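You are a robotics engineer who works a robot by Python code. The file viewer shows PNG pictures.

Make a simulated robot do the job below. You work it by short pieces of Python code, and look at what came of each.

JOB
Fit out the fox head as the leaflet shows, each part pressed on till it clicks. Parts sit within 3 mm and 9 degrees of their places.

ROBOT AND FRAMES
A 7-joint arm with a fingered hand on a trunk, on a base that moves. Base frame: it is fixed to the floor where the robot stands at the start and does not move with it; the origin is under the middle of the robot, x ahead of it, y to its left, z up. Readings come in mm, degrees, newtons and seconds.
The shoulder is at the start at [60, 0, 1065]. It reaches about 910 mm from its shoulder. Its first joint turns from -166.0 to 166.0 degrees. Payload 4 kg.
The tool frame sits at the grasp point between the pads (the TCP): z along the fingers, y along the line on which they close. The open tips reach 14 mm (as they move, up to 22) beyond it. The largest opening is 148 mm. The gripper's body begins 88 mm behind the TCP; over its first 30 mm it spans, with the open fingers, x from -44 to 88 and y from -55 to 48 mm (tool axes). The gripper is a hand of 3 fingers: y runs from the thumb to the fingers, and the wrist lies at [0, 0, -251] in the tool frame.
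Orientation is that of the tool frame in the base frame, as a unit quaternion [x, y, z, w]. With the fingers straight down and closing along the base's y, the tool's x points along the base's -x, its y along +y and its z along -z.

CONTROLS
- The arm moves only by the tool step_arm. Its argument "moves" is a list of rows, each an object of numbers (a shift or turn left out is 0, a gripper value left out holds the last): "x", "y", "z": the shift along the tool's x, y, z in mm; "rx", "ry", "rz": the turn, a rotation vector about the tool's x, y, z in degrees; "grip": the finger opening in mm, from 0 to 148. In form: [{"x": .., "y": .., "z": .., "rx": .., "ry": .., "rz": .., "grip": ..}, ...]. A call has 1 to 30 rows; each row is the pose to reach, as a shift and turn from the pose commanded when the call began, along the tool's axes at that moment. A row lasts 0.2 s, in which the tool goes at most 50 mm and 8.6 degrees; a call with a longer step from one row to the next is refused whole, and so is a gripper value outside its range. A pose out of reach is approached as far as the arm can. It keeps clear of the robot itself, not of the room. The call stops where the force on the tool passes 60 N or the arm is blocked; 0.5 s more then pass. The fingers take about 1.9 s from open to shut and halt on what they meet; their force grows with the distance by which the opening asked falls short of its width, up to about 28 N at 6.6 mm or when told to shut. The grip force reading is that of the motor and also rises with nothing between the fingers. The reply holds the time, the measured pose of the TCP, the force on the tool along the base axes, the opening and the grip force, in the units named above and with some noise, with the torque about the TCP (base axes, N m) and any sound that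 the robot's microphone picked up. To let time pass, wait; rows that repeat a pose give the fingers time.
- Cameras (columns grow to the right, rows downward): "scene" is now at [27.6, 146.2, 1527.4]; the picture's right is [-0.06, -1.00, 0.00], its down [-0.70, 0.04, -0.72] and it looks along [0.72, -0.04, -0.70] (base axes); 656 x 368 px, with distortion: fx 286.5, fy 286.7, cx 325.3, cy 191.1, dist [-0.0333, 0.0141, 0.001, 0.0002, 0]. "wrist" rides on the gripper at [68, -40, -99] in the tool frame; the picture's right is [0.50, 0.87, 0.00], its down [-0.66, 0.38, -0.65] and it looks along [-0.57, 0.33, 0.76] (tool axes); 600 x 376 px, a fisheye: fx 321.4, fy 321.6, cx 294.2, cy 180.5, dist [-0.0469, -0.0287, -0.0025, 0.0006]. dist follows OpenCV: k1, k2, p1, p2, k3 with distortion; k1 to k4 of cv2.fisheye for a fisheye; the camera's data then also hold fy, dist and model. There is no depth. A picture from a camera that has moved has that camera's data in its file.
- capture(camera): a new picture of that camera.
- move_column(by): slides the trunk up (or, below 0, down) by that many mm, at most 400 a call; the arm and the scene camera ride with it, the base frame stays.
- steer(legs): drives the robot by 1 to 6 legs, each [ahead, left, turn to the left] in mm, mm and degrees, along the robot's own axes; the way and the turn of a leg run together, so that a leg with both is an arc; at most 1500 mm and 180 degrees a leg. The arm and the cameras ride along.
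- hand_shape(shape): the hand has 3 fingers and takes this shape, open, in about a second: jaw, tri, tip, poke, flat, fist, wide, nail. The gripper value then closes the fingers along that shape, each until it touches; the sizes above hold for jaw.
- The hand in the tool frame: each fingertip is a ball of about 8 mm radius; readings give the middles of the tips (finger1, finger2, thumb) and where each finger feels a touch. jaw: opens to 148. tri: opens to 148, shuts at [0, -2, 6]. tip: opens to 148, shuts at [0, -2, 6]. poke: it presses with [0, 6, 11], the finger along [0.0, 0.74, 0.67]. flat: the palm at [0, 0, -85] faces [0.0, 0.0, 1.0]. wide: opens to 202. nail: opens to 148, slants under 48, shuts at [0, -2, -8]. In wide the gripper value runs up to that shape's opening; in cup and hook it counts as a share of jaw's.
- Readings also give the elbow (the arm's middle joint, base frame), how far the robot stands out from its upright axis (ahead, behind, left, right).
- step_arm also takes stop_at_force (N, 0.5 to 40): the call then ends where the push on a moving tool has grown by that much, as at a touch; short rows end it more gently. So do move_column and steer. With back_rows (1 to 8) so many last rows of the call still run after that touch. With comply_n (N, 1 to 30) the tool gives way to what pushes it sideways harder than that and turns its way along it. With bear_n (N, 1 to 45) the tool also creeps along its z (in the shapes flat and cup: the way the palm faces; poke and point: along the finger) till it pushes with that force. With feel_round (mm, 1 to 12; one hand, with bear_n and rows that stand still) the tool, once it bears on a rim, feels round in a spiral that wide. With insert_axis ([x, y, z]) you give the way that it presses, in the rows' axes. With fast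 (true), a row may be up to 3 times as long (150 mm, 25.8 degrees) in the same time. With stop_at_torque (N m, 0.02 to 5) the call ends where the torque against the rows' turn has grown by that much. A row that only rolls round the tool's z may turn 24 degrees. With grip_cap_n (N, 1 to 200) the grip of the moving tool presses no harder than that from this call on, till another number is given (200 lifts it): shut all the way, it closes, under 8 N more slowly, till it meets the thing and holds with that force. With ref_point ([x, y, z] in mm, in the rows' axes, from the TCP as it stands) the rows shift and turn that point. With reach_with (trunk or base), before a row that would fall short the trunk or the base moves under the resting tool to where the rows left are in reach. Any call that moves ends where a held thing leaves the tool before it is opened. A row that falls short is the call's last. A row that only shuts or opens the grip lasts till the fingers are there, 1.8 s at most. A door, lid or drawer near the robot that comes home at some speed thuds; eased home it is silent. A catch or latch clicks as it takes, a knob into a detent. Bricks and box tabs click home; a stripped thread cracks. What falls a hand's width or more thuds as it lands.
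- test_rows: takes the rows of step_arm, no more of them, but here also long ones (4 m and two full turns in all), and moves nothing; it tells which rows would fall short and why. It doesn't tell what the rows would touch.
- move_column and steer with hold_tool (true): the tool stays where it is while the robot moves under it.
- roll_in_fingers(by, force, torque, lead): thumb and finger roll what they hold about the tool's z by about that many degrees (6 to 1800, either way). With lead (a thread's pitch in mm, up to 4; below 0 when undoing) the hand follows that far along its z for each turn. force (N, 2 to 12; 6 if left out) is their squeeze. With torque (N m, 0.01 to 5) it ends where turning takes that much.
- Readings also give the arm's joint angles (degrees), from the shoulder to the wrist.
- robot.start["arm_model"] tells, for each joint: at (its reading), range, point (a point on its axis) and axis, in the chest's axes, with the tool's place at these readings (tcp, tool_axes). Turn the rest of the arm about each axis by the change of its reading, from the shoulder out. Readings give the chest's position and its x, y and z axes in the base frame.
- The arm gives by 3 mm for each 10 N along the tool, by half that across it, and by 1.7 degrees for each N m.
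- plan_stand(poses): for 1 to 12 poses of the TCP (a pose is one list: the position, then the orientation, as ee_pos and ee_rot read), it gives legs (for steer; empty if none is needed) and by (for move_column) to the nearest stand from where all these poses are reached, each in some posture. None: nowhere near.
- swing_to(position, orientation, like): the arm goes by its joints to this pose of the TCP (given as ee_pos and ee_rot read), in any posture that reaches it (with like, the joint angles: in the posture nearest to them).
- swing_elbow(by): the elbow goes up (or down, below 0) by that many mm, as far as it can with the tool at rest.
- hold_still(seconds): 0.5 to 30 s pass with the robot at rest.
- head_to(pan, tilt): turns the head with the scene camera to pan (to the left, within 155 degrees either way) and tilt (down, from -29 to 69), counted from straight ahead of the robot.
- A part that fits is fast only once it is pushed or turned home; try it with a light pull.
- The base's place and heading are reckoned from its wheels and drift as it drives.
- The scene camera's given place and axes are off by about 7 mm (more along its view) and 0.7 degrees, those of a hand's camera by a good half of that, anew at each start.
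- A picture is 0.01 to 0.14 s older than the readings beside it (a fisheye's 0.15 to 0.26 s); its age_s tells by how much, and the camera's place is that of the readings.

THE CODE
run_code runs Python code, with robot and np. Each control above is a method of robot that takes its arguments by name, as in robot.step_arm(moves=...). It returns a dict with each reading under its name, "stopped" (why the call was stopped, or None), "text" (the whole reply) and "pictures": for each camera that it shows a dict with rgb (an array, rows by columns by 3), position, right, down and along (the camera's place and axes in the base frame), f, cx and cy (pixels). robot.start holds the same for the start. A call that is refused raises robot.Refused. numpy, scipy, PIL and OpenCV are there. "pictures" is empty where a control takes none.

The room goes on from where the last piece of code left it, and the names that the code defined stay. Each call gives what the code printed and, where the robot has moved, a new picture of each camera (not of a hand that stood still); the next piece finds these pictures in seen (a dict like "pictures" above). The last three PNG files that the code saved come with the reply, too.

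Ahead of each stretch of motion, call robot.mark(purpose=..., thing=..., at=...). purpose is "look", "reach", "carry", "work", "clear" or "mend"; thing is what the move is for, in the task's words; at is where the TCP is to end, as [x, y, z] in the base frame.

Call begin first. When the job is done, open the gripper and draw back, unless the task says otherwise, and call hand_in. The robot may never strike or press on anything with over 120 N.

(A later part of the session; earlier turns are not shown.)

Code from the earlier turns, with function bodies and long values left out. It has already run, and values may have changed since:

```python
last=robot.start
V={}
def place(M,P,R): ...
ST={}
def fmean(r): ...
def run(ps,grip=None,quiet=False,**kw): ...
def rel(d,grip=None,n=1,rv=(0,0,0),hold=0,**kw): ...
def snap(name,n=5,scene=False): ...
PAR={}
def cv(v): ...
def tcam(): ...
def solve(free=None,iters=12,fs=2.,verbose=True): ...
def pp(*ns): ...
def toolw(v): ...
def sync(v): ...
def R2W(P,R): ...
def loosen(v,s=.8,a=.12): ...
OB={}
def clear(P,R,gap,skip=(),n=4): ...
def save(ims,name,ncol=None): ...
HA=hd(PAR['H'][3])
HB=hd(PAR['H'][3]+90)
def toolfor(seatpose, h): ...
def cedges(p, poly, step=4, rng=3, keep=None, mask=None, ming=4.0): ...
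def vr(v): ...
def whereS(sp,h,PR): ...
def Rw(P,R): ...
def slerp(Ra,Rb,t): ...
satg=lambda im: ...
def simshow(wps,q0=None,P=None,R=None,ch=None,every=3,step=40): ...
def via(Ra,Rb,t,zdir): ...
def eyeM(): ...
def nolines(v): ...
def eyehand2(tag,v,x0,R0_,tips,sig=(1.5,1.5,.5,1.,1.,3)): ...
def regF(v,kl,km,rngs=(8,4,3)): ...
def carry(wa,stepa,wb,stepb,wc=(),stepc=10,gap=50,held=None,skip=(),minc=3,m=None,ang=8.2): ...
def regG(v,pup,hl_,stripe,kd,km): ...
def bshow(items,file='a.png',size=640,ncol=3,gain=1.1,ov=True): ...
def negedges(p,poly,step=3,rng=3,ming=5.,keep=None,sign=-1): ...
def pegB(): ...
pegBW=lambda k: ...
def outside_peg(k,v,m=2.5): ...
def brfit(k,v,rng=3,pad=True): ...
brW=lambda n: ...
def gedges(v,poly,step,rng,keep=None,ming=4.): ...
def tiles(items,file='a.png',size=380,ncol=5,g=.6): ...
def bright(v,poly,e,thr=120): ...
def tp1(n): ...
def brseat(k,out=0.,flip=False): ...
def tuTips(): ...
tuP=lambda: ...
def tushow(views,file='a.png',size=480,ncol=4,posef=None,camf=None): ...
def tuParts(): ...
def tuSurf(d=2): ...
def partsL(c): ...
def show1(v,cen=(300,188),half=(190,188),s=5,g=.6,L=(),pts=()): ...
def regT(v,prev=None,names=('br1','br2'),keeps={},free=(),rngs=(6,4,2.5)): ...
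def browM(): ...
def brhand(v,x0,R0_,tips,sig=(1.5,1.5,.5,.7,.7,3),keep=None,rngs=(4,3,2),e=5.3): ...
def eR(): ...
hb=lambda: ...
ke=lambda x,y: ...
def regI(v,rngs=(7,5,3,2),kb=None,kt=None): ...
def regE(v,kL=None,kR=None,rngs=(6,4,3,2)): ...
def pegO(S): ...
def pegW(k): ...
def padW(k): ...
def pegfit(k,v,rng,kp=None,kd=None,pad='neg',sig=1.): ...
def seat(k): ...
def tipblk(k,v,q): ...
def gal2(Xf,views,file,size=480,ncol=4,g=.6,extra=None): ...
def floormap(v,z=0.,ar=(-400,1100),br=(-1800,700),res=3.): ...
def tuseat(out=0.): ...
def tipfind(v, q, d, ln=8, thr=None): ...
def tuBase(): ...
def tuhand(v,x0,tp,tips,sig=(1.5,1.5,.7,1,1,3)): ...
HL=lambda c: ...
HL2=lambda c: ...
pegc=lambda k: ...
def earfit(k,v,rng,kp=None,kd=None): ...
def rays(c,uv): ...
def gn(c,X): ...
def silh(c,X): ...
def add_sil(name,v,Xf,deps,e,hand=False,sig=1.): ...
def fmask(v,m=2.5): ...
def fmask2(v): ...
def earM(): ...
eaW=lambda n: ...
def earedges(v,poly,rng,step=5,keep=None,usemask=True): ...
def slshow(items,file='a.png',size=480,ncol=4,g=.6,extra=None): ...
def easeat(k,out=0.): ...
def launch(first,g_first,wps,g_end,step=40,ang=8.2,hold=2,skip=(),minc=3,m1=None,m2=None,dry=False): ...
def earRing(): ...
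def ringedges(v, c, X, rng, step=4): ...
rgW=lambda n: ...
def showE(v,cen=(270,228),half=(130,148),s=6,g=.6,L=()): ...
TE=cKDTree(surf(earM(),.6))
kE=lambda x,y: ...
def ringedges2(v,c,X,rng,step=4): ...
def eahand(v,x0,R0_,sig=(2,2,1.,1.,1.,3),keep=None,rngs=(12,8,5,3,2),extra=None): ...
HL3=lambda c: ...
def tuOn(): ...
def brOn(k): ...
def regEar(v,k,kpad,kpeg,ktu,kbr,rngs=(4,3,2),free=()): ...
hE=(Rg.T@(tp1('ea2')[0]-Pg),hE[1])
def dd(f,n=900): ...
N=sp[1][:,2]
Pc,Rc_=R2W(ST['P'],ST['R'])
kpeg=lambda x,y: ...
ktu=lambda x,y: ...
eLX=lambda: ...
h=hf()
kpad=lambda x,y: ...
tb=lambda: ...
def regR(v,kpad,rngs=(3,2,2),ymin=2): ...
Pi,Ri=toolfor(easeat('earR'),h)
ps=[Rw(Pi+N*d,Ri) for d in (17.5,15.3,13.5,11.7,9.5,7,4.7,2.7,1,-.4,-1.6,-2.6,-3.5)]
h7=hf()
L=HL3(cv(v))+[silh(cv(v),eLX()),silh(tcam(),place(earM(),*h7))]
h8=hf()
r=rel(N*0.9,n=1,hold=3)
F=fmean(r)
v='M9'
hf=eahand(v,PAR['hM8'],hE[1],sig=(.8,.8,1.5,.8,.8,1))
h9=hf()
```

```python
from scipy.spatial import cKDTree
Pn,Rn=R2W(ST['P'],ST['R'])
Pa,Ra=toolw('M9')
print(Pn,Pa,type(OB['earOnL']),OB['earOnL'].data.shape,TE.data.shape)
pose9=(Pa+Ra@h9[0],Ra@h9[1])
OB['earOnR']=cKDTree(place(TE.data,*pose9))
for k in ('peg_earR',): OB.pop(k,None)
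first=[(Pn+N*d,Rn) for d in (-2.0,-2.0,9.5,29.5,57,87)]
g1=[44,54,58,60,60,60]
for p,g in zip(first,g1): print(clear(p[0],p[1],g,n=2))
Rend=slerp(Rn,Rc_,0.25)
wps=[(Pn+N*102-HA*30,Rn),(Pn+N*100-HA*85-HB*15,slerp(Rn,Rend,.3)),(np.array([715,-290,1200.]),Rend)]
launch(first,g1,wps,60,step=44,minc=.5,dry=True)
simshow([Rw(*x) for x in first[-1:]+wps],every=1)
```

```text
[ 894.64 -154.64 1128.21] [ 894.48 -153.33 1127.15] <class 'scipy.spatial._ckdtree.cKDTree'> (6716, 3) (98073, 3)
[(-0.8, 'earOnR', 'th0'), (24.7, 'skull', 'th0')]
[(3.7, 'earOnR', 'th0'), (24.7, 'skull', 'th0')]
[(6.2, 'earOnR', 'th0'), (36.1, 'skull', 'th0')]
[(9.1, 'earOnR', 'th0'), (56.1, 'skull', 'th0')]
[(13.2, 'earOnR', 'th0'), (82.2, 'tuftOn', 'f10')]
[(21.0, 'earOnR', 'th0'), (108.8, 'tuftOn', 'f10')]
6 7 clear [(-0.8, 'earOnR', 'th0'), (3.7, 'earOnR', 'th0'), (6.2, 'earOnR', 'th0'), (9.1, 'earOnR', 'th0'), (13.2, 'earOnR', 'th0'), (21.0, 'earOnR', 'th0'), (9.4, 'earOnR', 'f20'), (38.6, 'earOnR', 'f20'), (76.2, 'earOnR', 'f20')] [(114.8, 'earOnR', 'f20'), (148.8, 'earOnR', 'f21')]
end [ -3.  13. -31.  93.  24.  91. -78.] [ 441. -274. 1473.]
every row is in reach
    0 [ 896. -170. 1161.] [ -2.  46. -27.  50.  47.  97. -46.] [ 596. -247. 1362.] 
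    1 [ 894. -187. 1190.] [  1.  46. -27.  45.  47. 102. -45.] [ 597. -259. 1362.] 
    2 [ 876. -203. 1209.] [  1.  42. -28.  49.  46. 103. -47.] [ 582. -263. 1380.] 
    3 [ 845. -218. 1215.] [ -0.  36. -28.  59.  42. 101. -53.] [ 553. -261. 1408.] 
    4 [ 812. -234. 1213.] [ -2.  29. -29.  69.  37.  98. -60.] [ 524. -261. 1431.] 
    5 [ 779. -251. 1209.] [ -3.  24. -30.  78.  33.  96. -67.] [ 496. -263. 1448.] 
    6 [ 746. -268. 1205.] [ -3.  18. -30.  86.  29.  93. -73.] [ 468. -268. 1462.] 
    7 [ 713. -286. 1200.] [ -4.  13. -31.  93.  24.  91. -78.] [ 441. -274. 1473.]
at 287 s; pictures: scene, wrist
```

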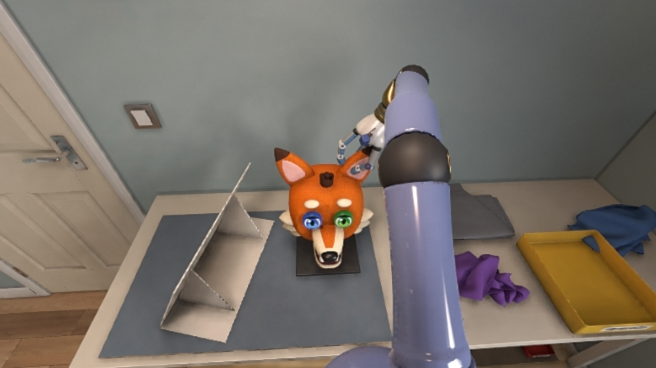

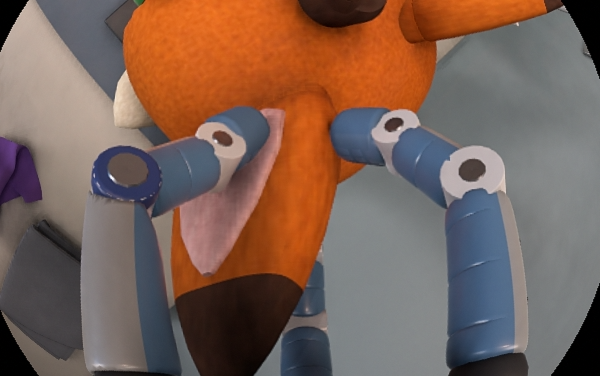

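```python
ty=Rn[:,1]
first=[(Pn+N*d-ty*s,Rn) for d,s in ((-2.0,0),(-2.0,.5),(9.5,1),(29.5,1),(58,1),(90,0))]
wps=[(Pn+N*112-HA*24,Rn),(Pn+N*108-HA*85-HB*12,slerp(Rn,Rend,.3)),(np.array([715,-295,1200.]),Rend)]
mk=dict(purpose='clear',thing='right ear',at=[float(x) for x in Rw(*wps[-1])[0]])
r=launch(first,g1,wps,70,step=44,minc=-1.5,m1=mk,m2=mk)
print(last['text'])
v='M10'; snap(v,scene=True)
save([show1('S'+v,cen=(325,210),half=(70,75),s=8,g=.8)],'a.png')
save([show1(v,cen=(300,188),half=(300,188),s=3,g=.8)],'b.png')
```

```text
6 7 clear [(-0.8, 'earOnR', 'th0'), (4.1, 'earOnR', 'th0'), (7.1, 'earOnR', 'th0'), (10.0, 'earOnR', 'th0'), (13.9, 'earOnR', 'f20'), (22.1, 'earOnR', 'th0'), (16.9, 'earOnR', 'f20'), (40.0, 'earOnR', 'f20'), (75.2, 'earOnR', 'f20')] [(113.2, 'earOnR', 'f20'), (150.7, 'earOnR', 'f21')]
end [ -3.  13. -31.  92.  24.  91. -79.] [ 442. -275. 1473.]
every row is in reach
[]
{'stopped': None, 'ee_pos': [716.1, -290.8, 1200.8], 'ee_rot': [0.283, 0.937, 0.164, -0.12], 'ft_force': [-1.0, 0.0, -0.6], 'ft_torque': [0.02, 0.0, 0.0], 'finger_gap': 70.1, 'gripper_force': 0.0, 'joint angles': [-2.2, 14.0, -30.4, 91.5, 24.9, 91.8, -78.8], 'elbow': [444.2, -275.0, 1471.8]}
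['mean force: [-0.93, -0.62, -0.55]', "joints allow a turn about the tool's z of: [280.0, -90.0]"]
err [1.95 1.19 0.95] [ 0.43  0.19 -0.02] tips [[37.3, 20.6, 4.6], [-36.8, 22.7, 5.6], [-0.3, -43.2, 5.6]]
elbow [ 445.   -275.69 1472.03] [(280, 'earOnR', 'fore'), (348, 'tuftOn', 'fore')]
time_s: 291.3
ee_pos: [716.1, -290.8, 1200.8]
ee_rot: [0.283, 0.937, 0.164, -0.12]
ft_force: [-1.0, 0.0, -0.6]
mean force: [-0.93, -0.62, -0.55]
ft_torque: [0.02, 0.0, 0.0]
finger_gap: 70.1
gripper_force: 0.0
shape: jaw
fingertips: [[37.3, 20.6, 4.6], [-36.8, 22.7, 5.6], [-0.3, -43.2, 5.6]]
joint angles: [-2.2, 14.0, -30.4, 91.5, 24.9, 91.8, -78.8]
elbow: [444.2, -275.0, 1471.8]
joints allow a turn about the tool's z of: [280.0, -90.0]
trunk travel left (down, up): [-588.0, 2.0]
robot x, y, heading: [270.1, -288.6, 8.7]
stands out: [518.0, 348.0, 328.0, 311.0]
chest position: [272.1, -287.7, 1152.9]
chest axes: [[0.9885, 0.1513, -0.0003], [-0.1513, 0.9885, -0.0001], [0.0003, 0.0001, 1.0]]
head pan, tilt: [-3.2, 44.2]
at 291 s; pictures: scene, wrist, a.png, b.png
```

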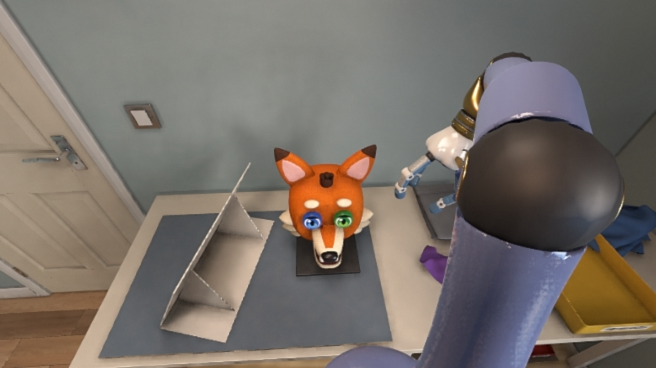

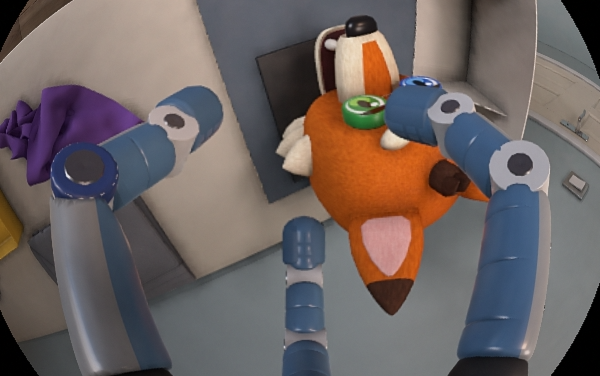

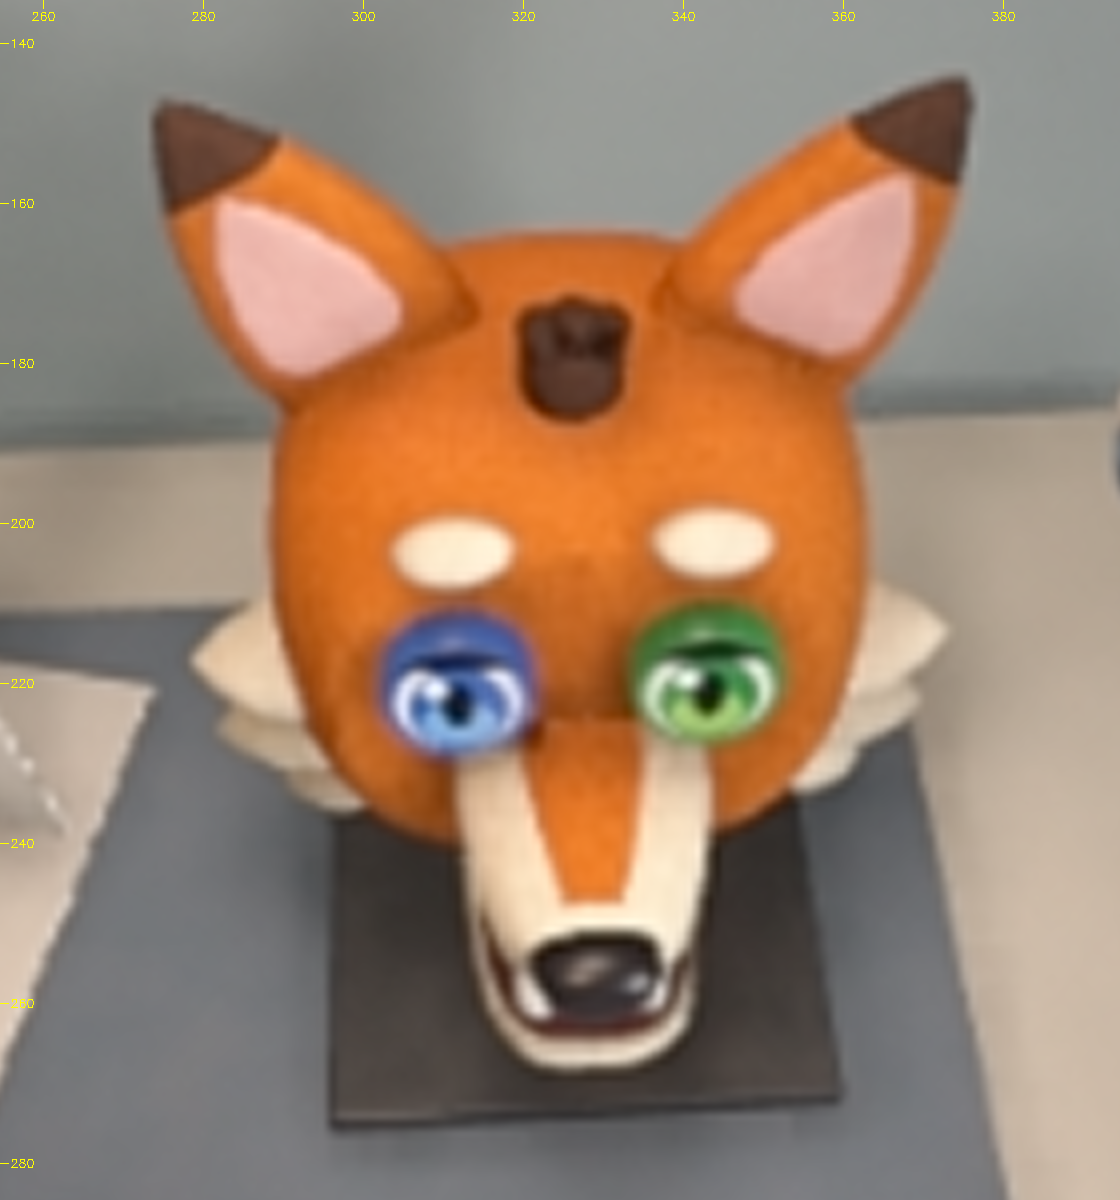

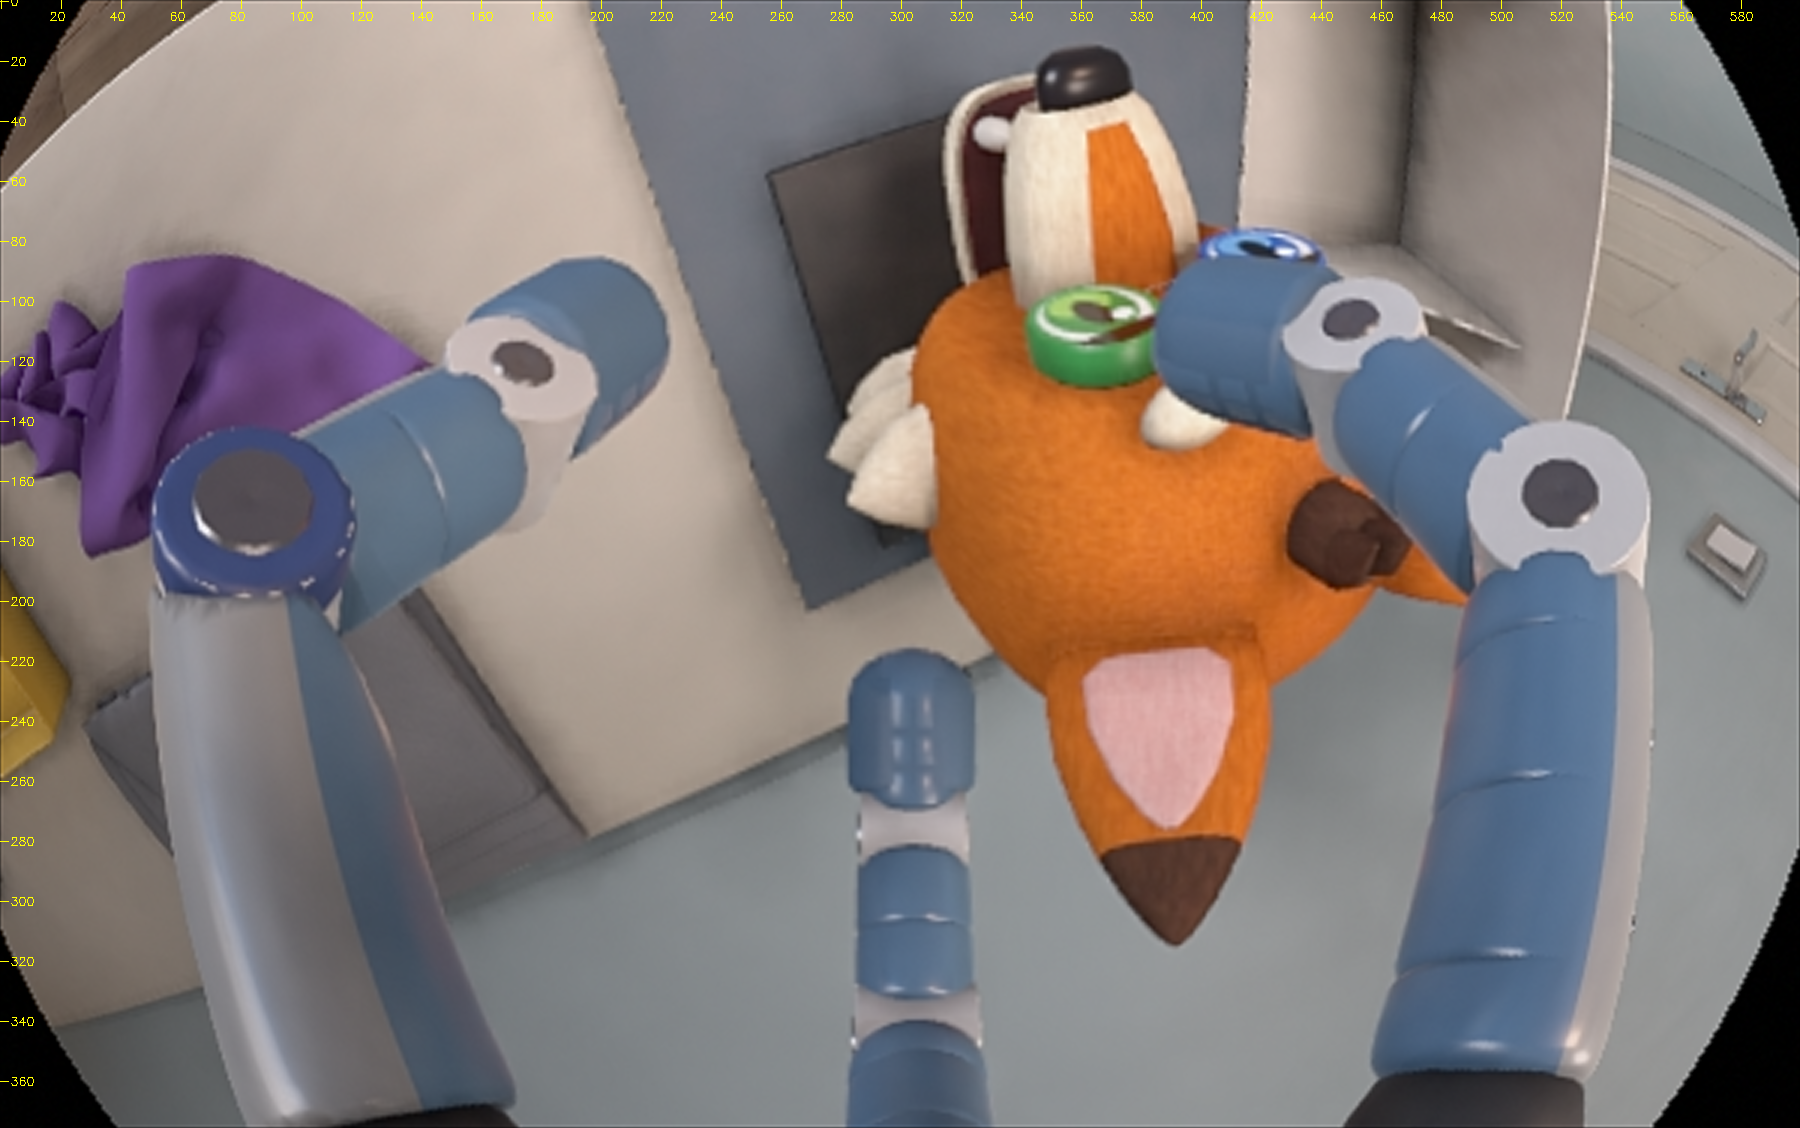

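```python
v='M10'; loosen(v,1.2,.2)
eRX=lambda: place(earM(),*easeat('earR'))
bR=lambda: place(browM(),*brOn('brR'))
for rng in (4,3,2):
    add_sil('tuft',v,tb,['tuF'],gedges(v,silh(cv(v),tb()),3,rng,lambda x,y:x<447))
    add_sil('brR',v,bR,['brF'],cedges(V[v]['p'],silh(cv(v),bR()),3,rng,lambda x,y:y>134 and x<404,None,6.))
    add_sil('earRon',v,eRX,['H'],cedges(V[v]['p'],silh(cv(v),eRX()),4,rng,lambda x,y:y>236,None,6.))
    solve(['v'+v],verbose=False)
pp('v'+v); vr(v)
L=[silh(cv(v),X) for X in (eRX(),eLX(),tb(),bR(),padW('earR'))]
save([show1(v,cen=(390,170),half=(120,160),s=4,g=.8,L=L)],'a.png')
print([k for k in V][:30])
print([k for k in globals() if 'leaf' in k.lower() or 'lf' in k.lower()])
import glob; print(glob.glob('*.png'))
```

```text
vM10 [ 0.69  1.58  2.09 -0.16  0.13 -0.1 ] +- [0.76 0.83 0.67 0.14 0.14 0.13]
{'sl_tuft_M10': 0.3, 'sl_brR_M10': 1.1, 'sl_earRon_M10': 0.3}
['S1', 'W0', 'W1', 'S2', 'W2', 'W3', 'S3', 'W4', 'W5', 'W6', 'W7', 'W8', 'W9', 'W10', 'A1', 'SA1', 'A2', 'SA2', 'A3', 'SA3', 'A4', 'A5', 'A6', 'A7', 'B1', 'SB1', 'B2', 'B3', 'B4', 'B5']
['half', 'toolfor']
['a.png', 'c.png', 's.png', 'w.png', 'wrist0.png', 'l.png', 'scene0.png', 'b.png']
at 291 s; pictures: a.png
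```

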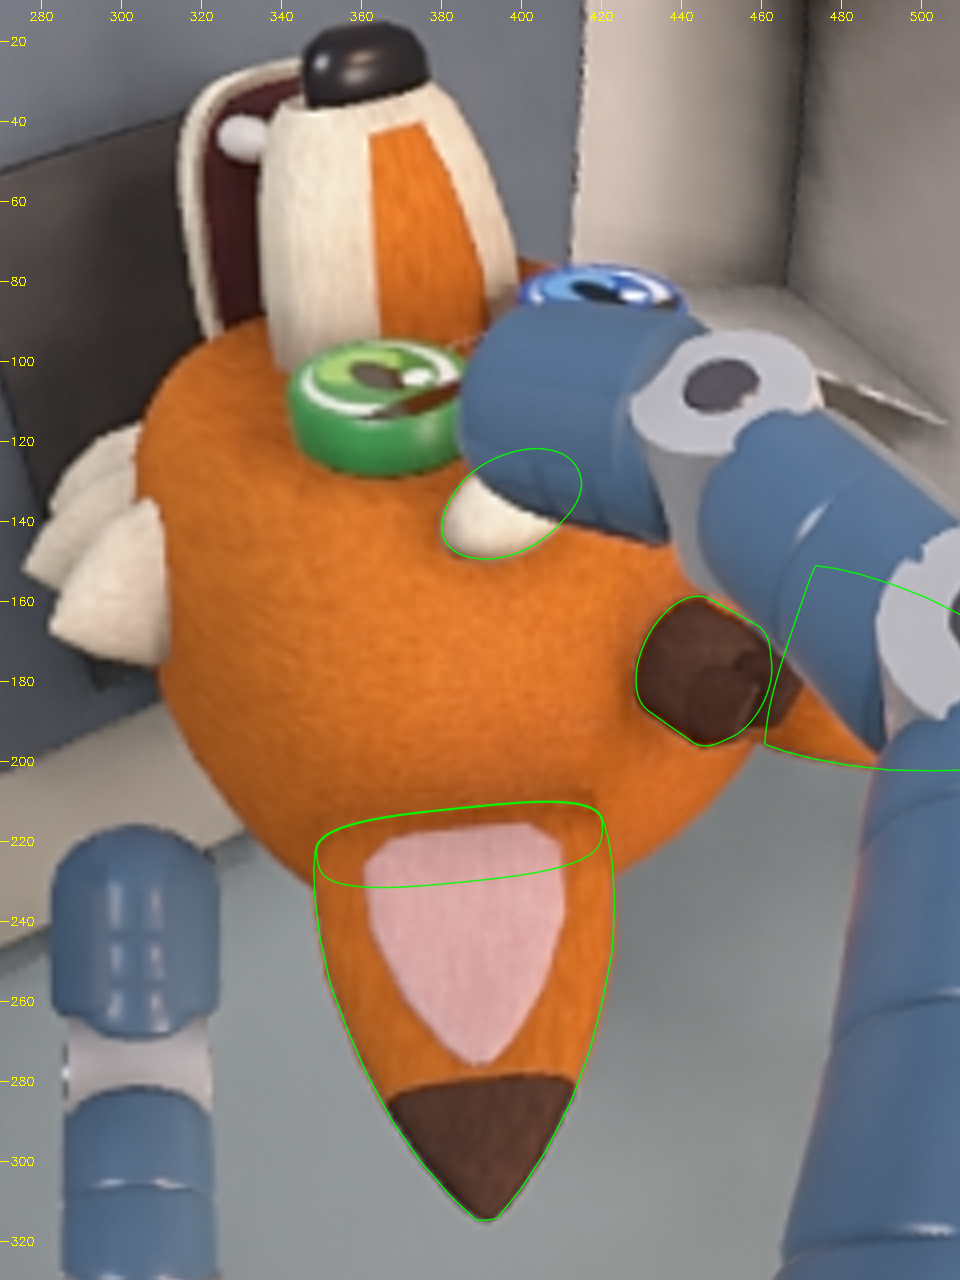

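```python
from PIL import Image
for n in ('l.png','scene0.png','c.png','s.png','w.png'): print(n,Image.open(n).size)
ims=[np.clip(V[k]['p']['rgbf'],0,255).astype(np.uint8) for k in ('S1','W0','W1','S2')]
W=max(i.shape[1] for i in ims); H=max(i.shape[0] for i in ims)
can=np.zeros((2*H,2*W,3),np.uint8)
for i,im in enumerate(ims): can[(i//2)*H:(i//2)*H+im.shape[0],(i%2)*W:(i%2)*W+im.shape[1]]=im
Image.fromarray(can).save('a.png')
Image.open('l.png').save('b.png')
```

```text
l.png (1890, 855)
scene0.png (1968, 1104)
c.png (1900, 760)
s.png (1200, 1200)
w.png (1800, 1128)
at 291 s; pictures: a.png, b.png
```

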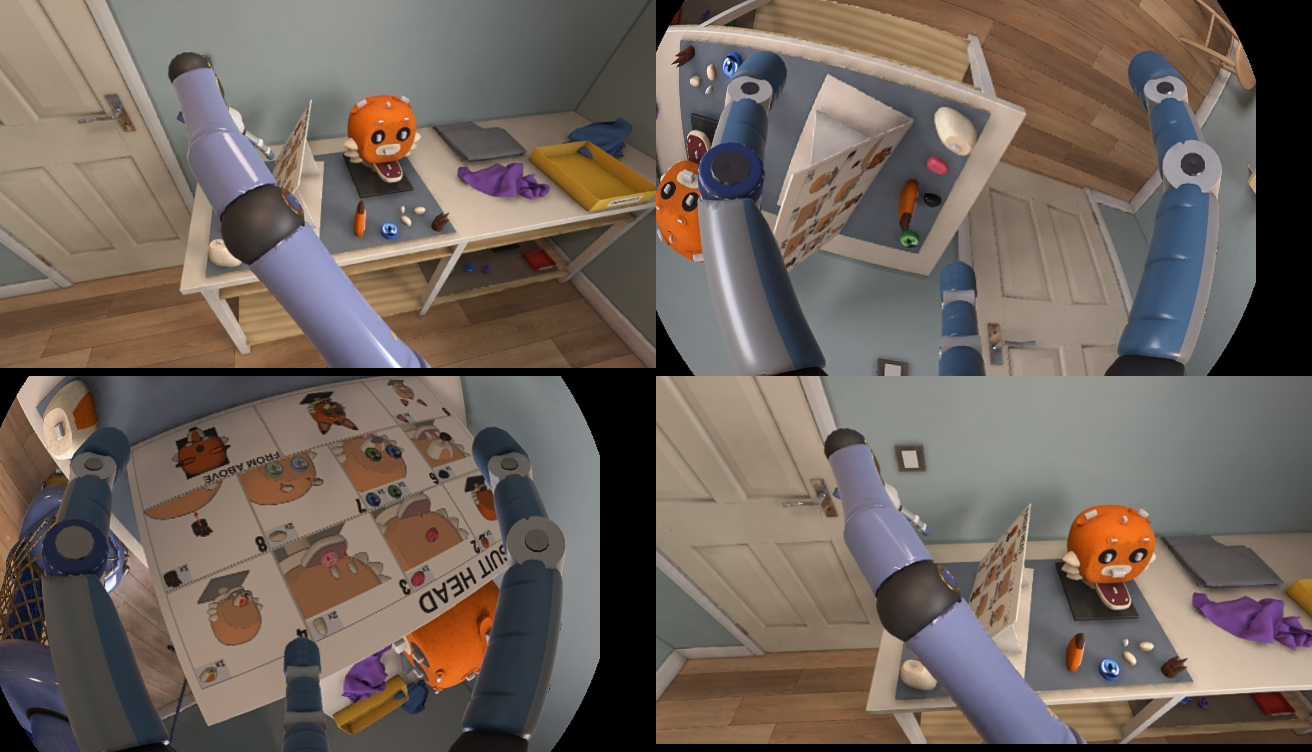

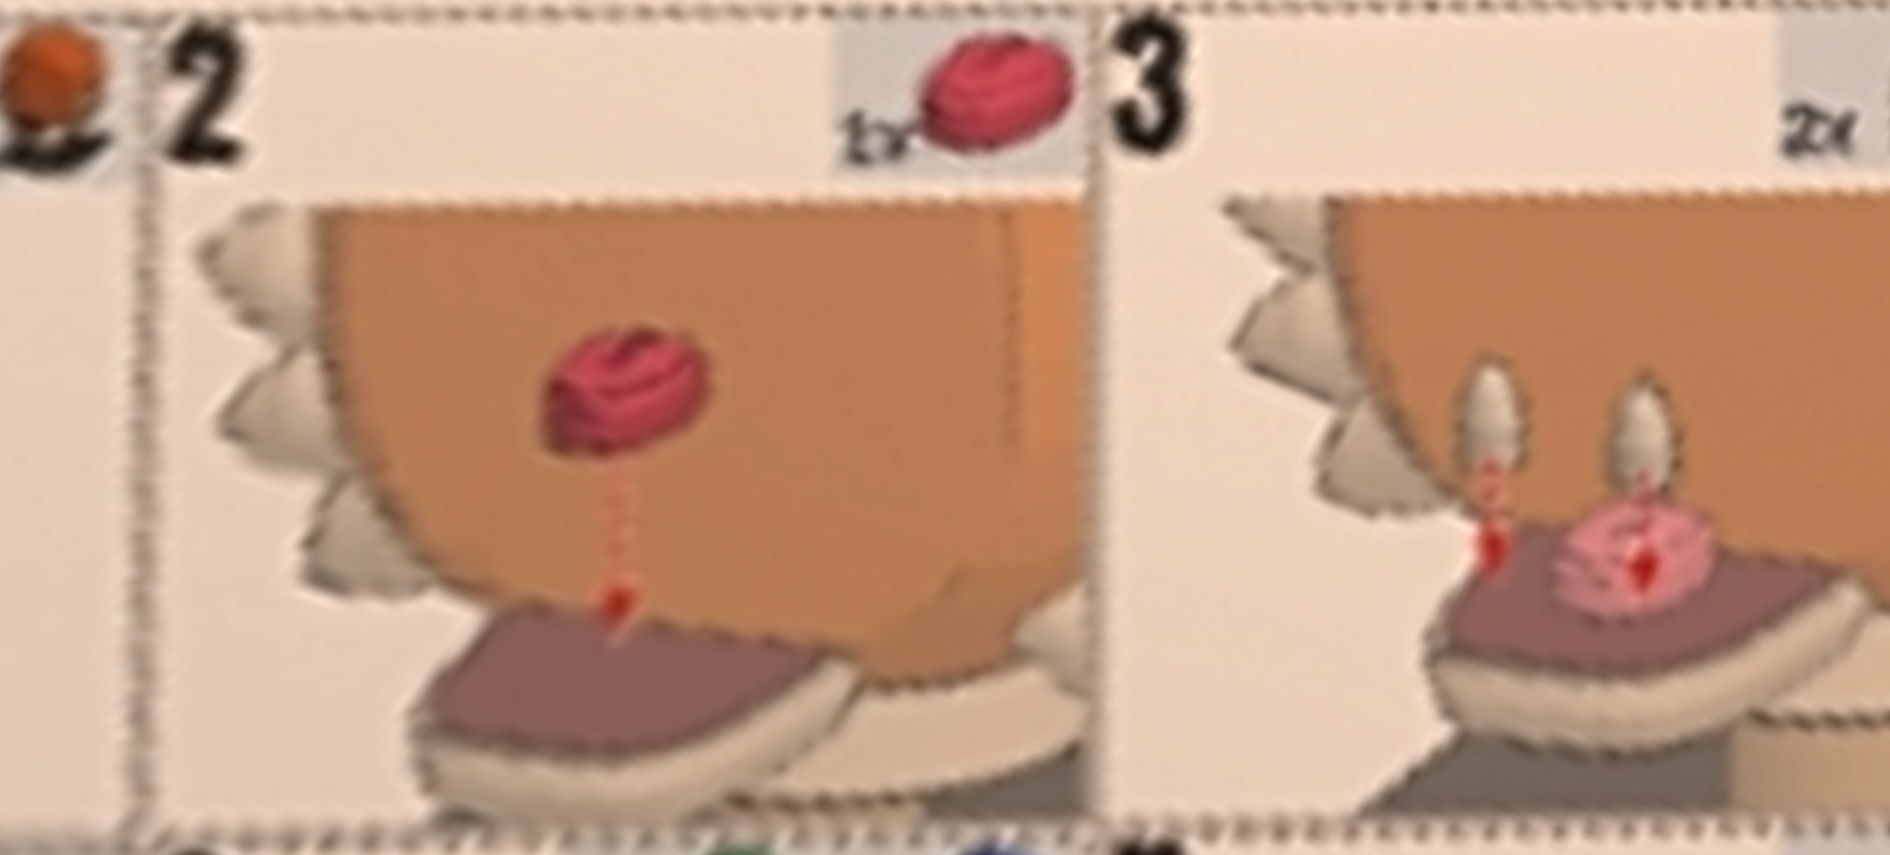

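```python
im=np.clip(255*(np.maximum(V['W1']['p']['rgbf'],0)/255)**.7,0,255).astype(np.uint8)[0:350,120:510]
Image.fromarray(im).rotate(180).resize((390*4,350*4),Image.LANCZOS).save('a.png')
```

```text
at 291 s; pictures: a.png
```

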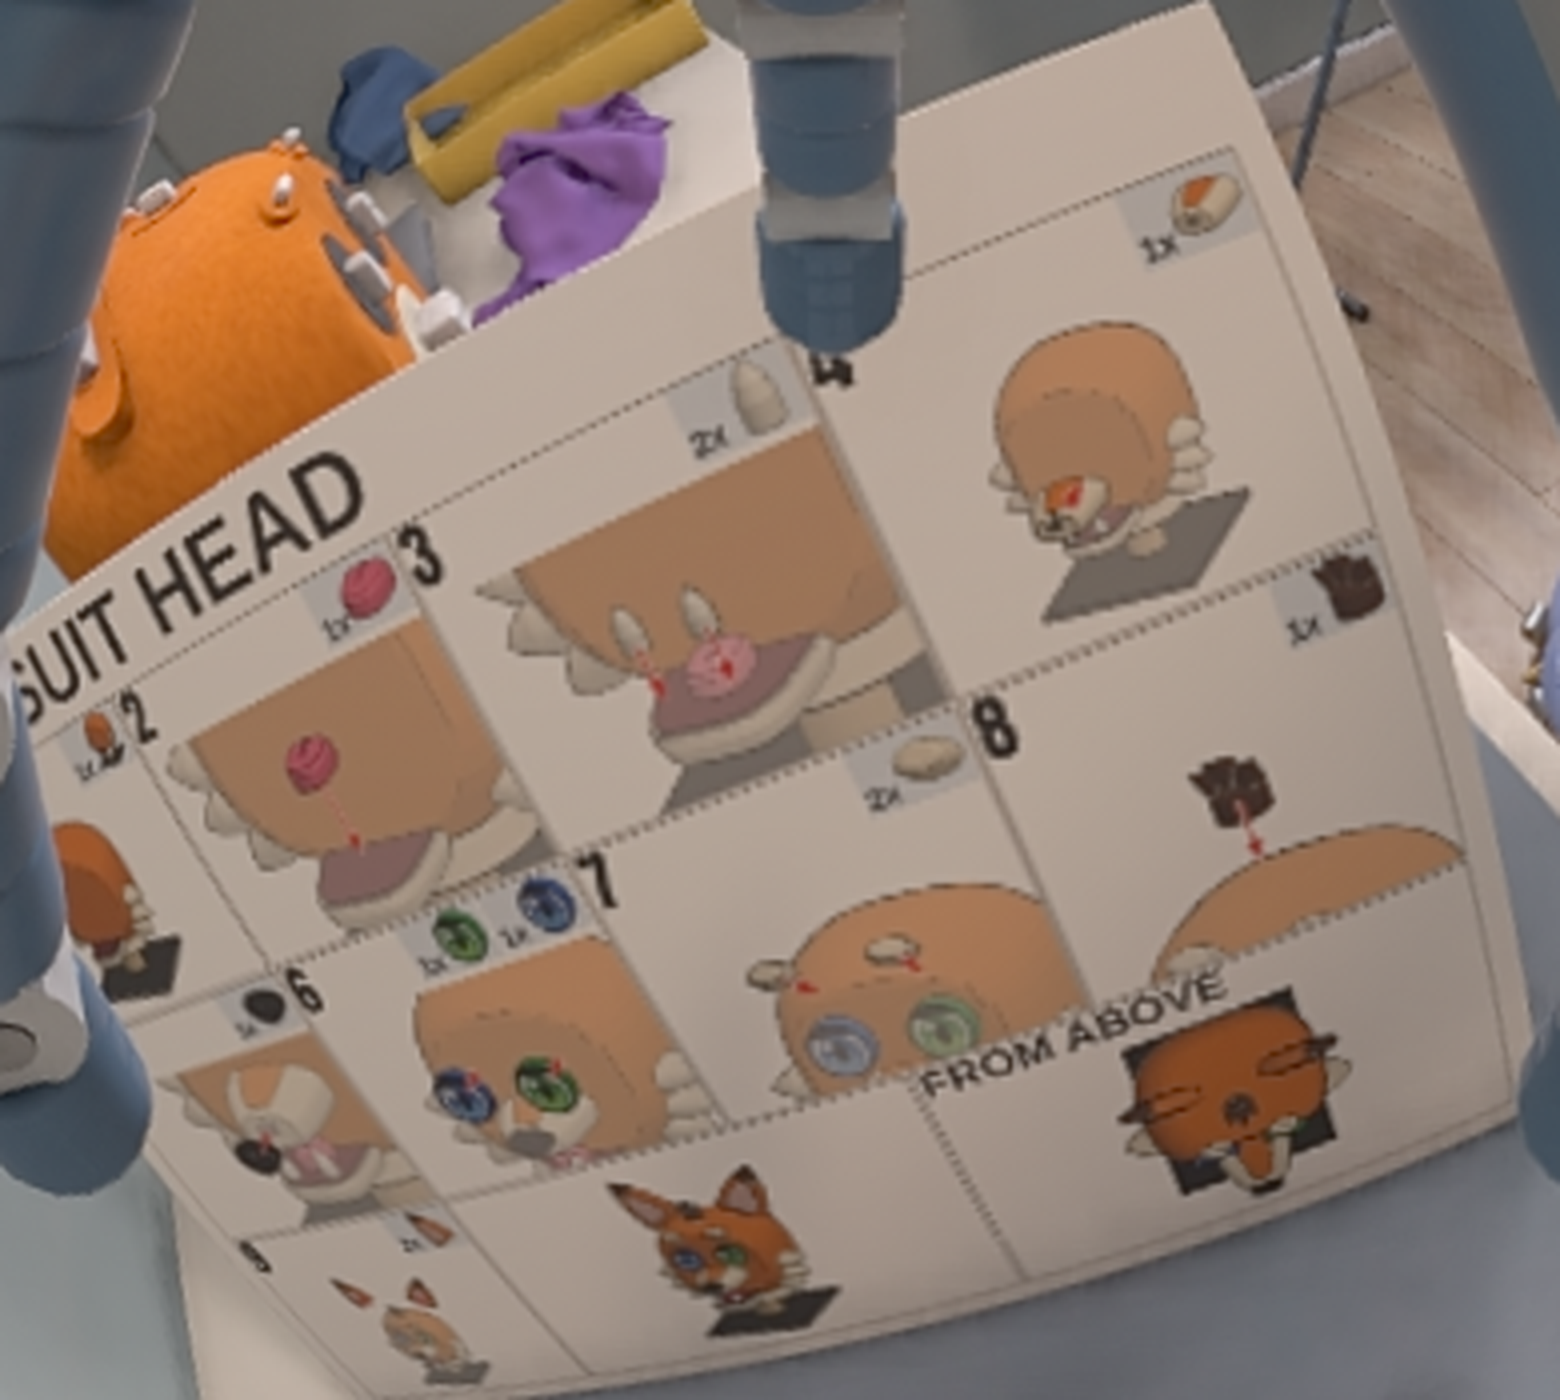

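Request:
hand_in()

```text
Handed in.
```

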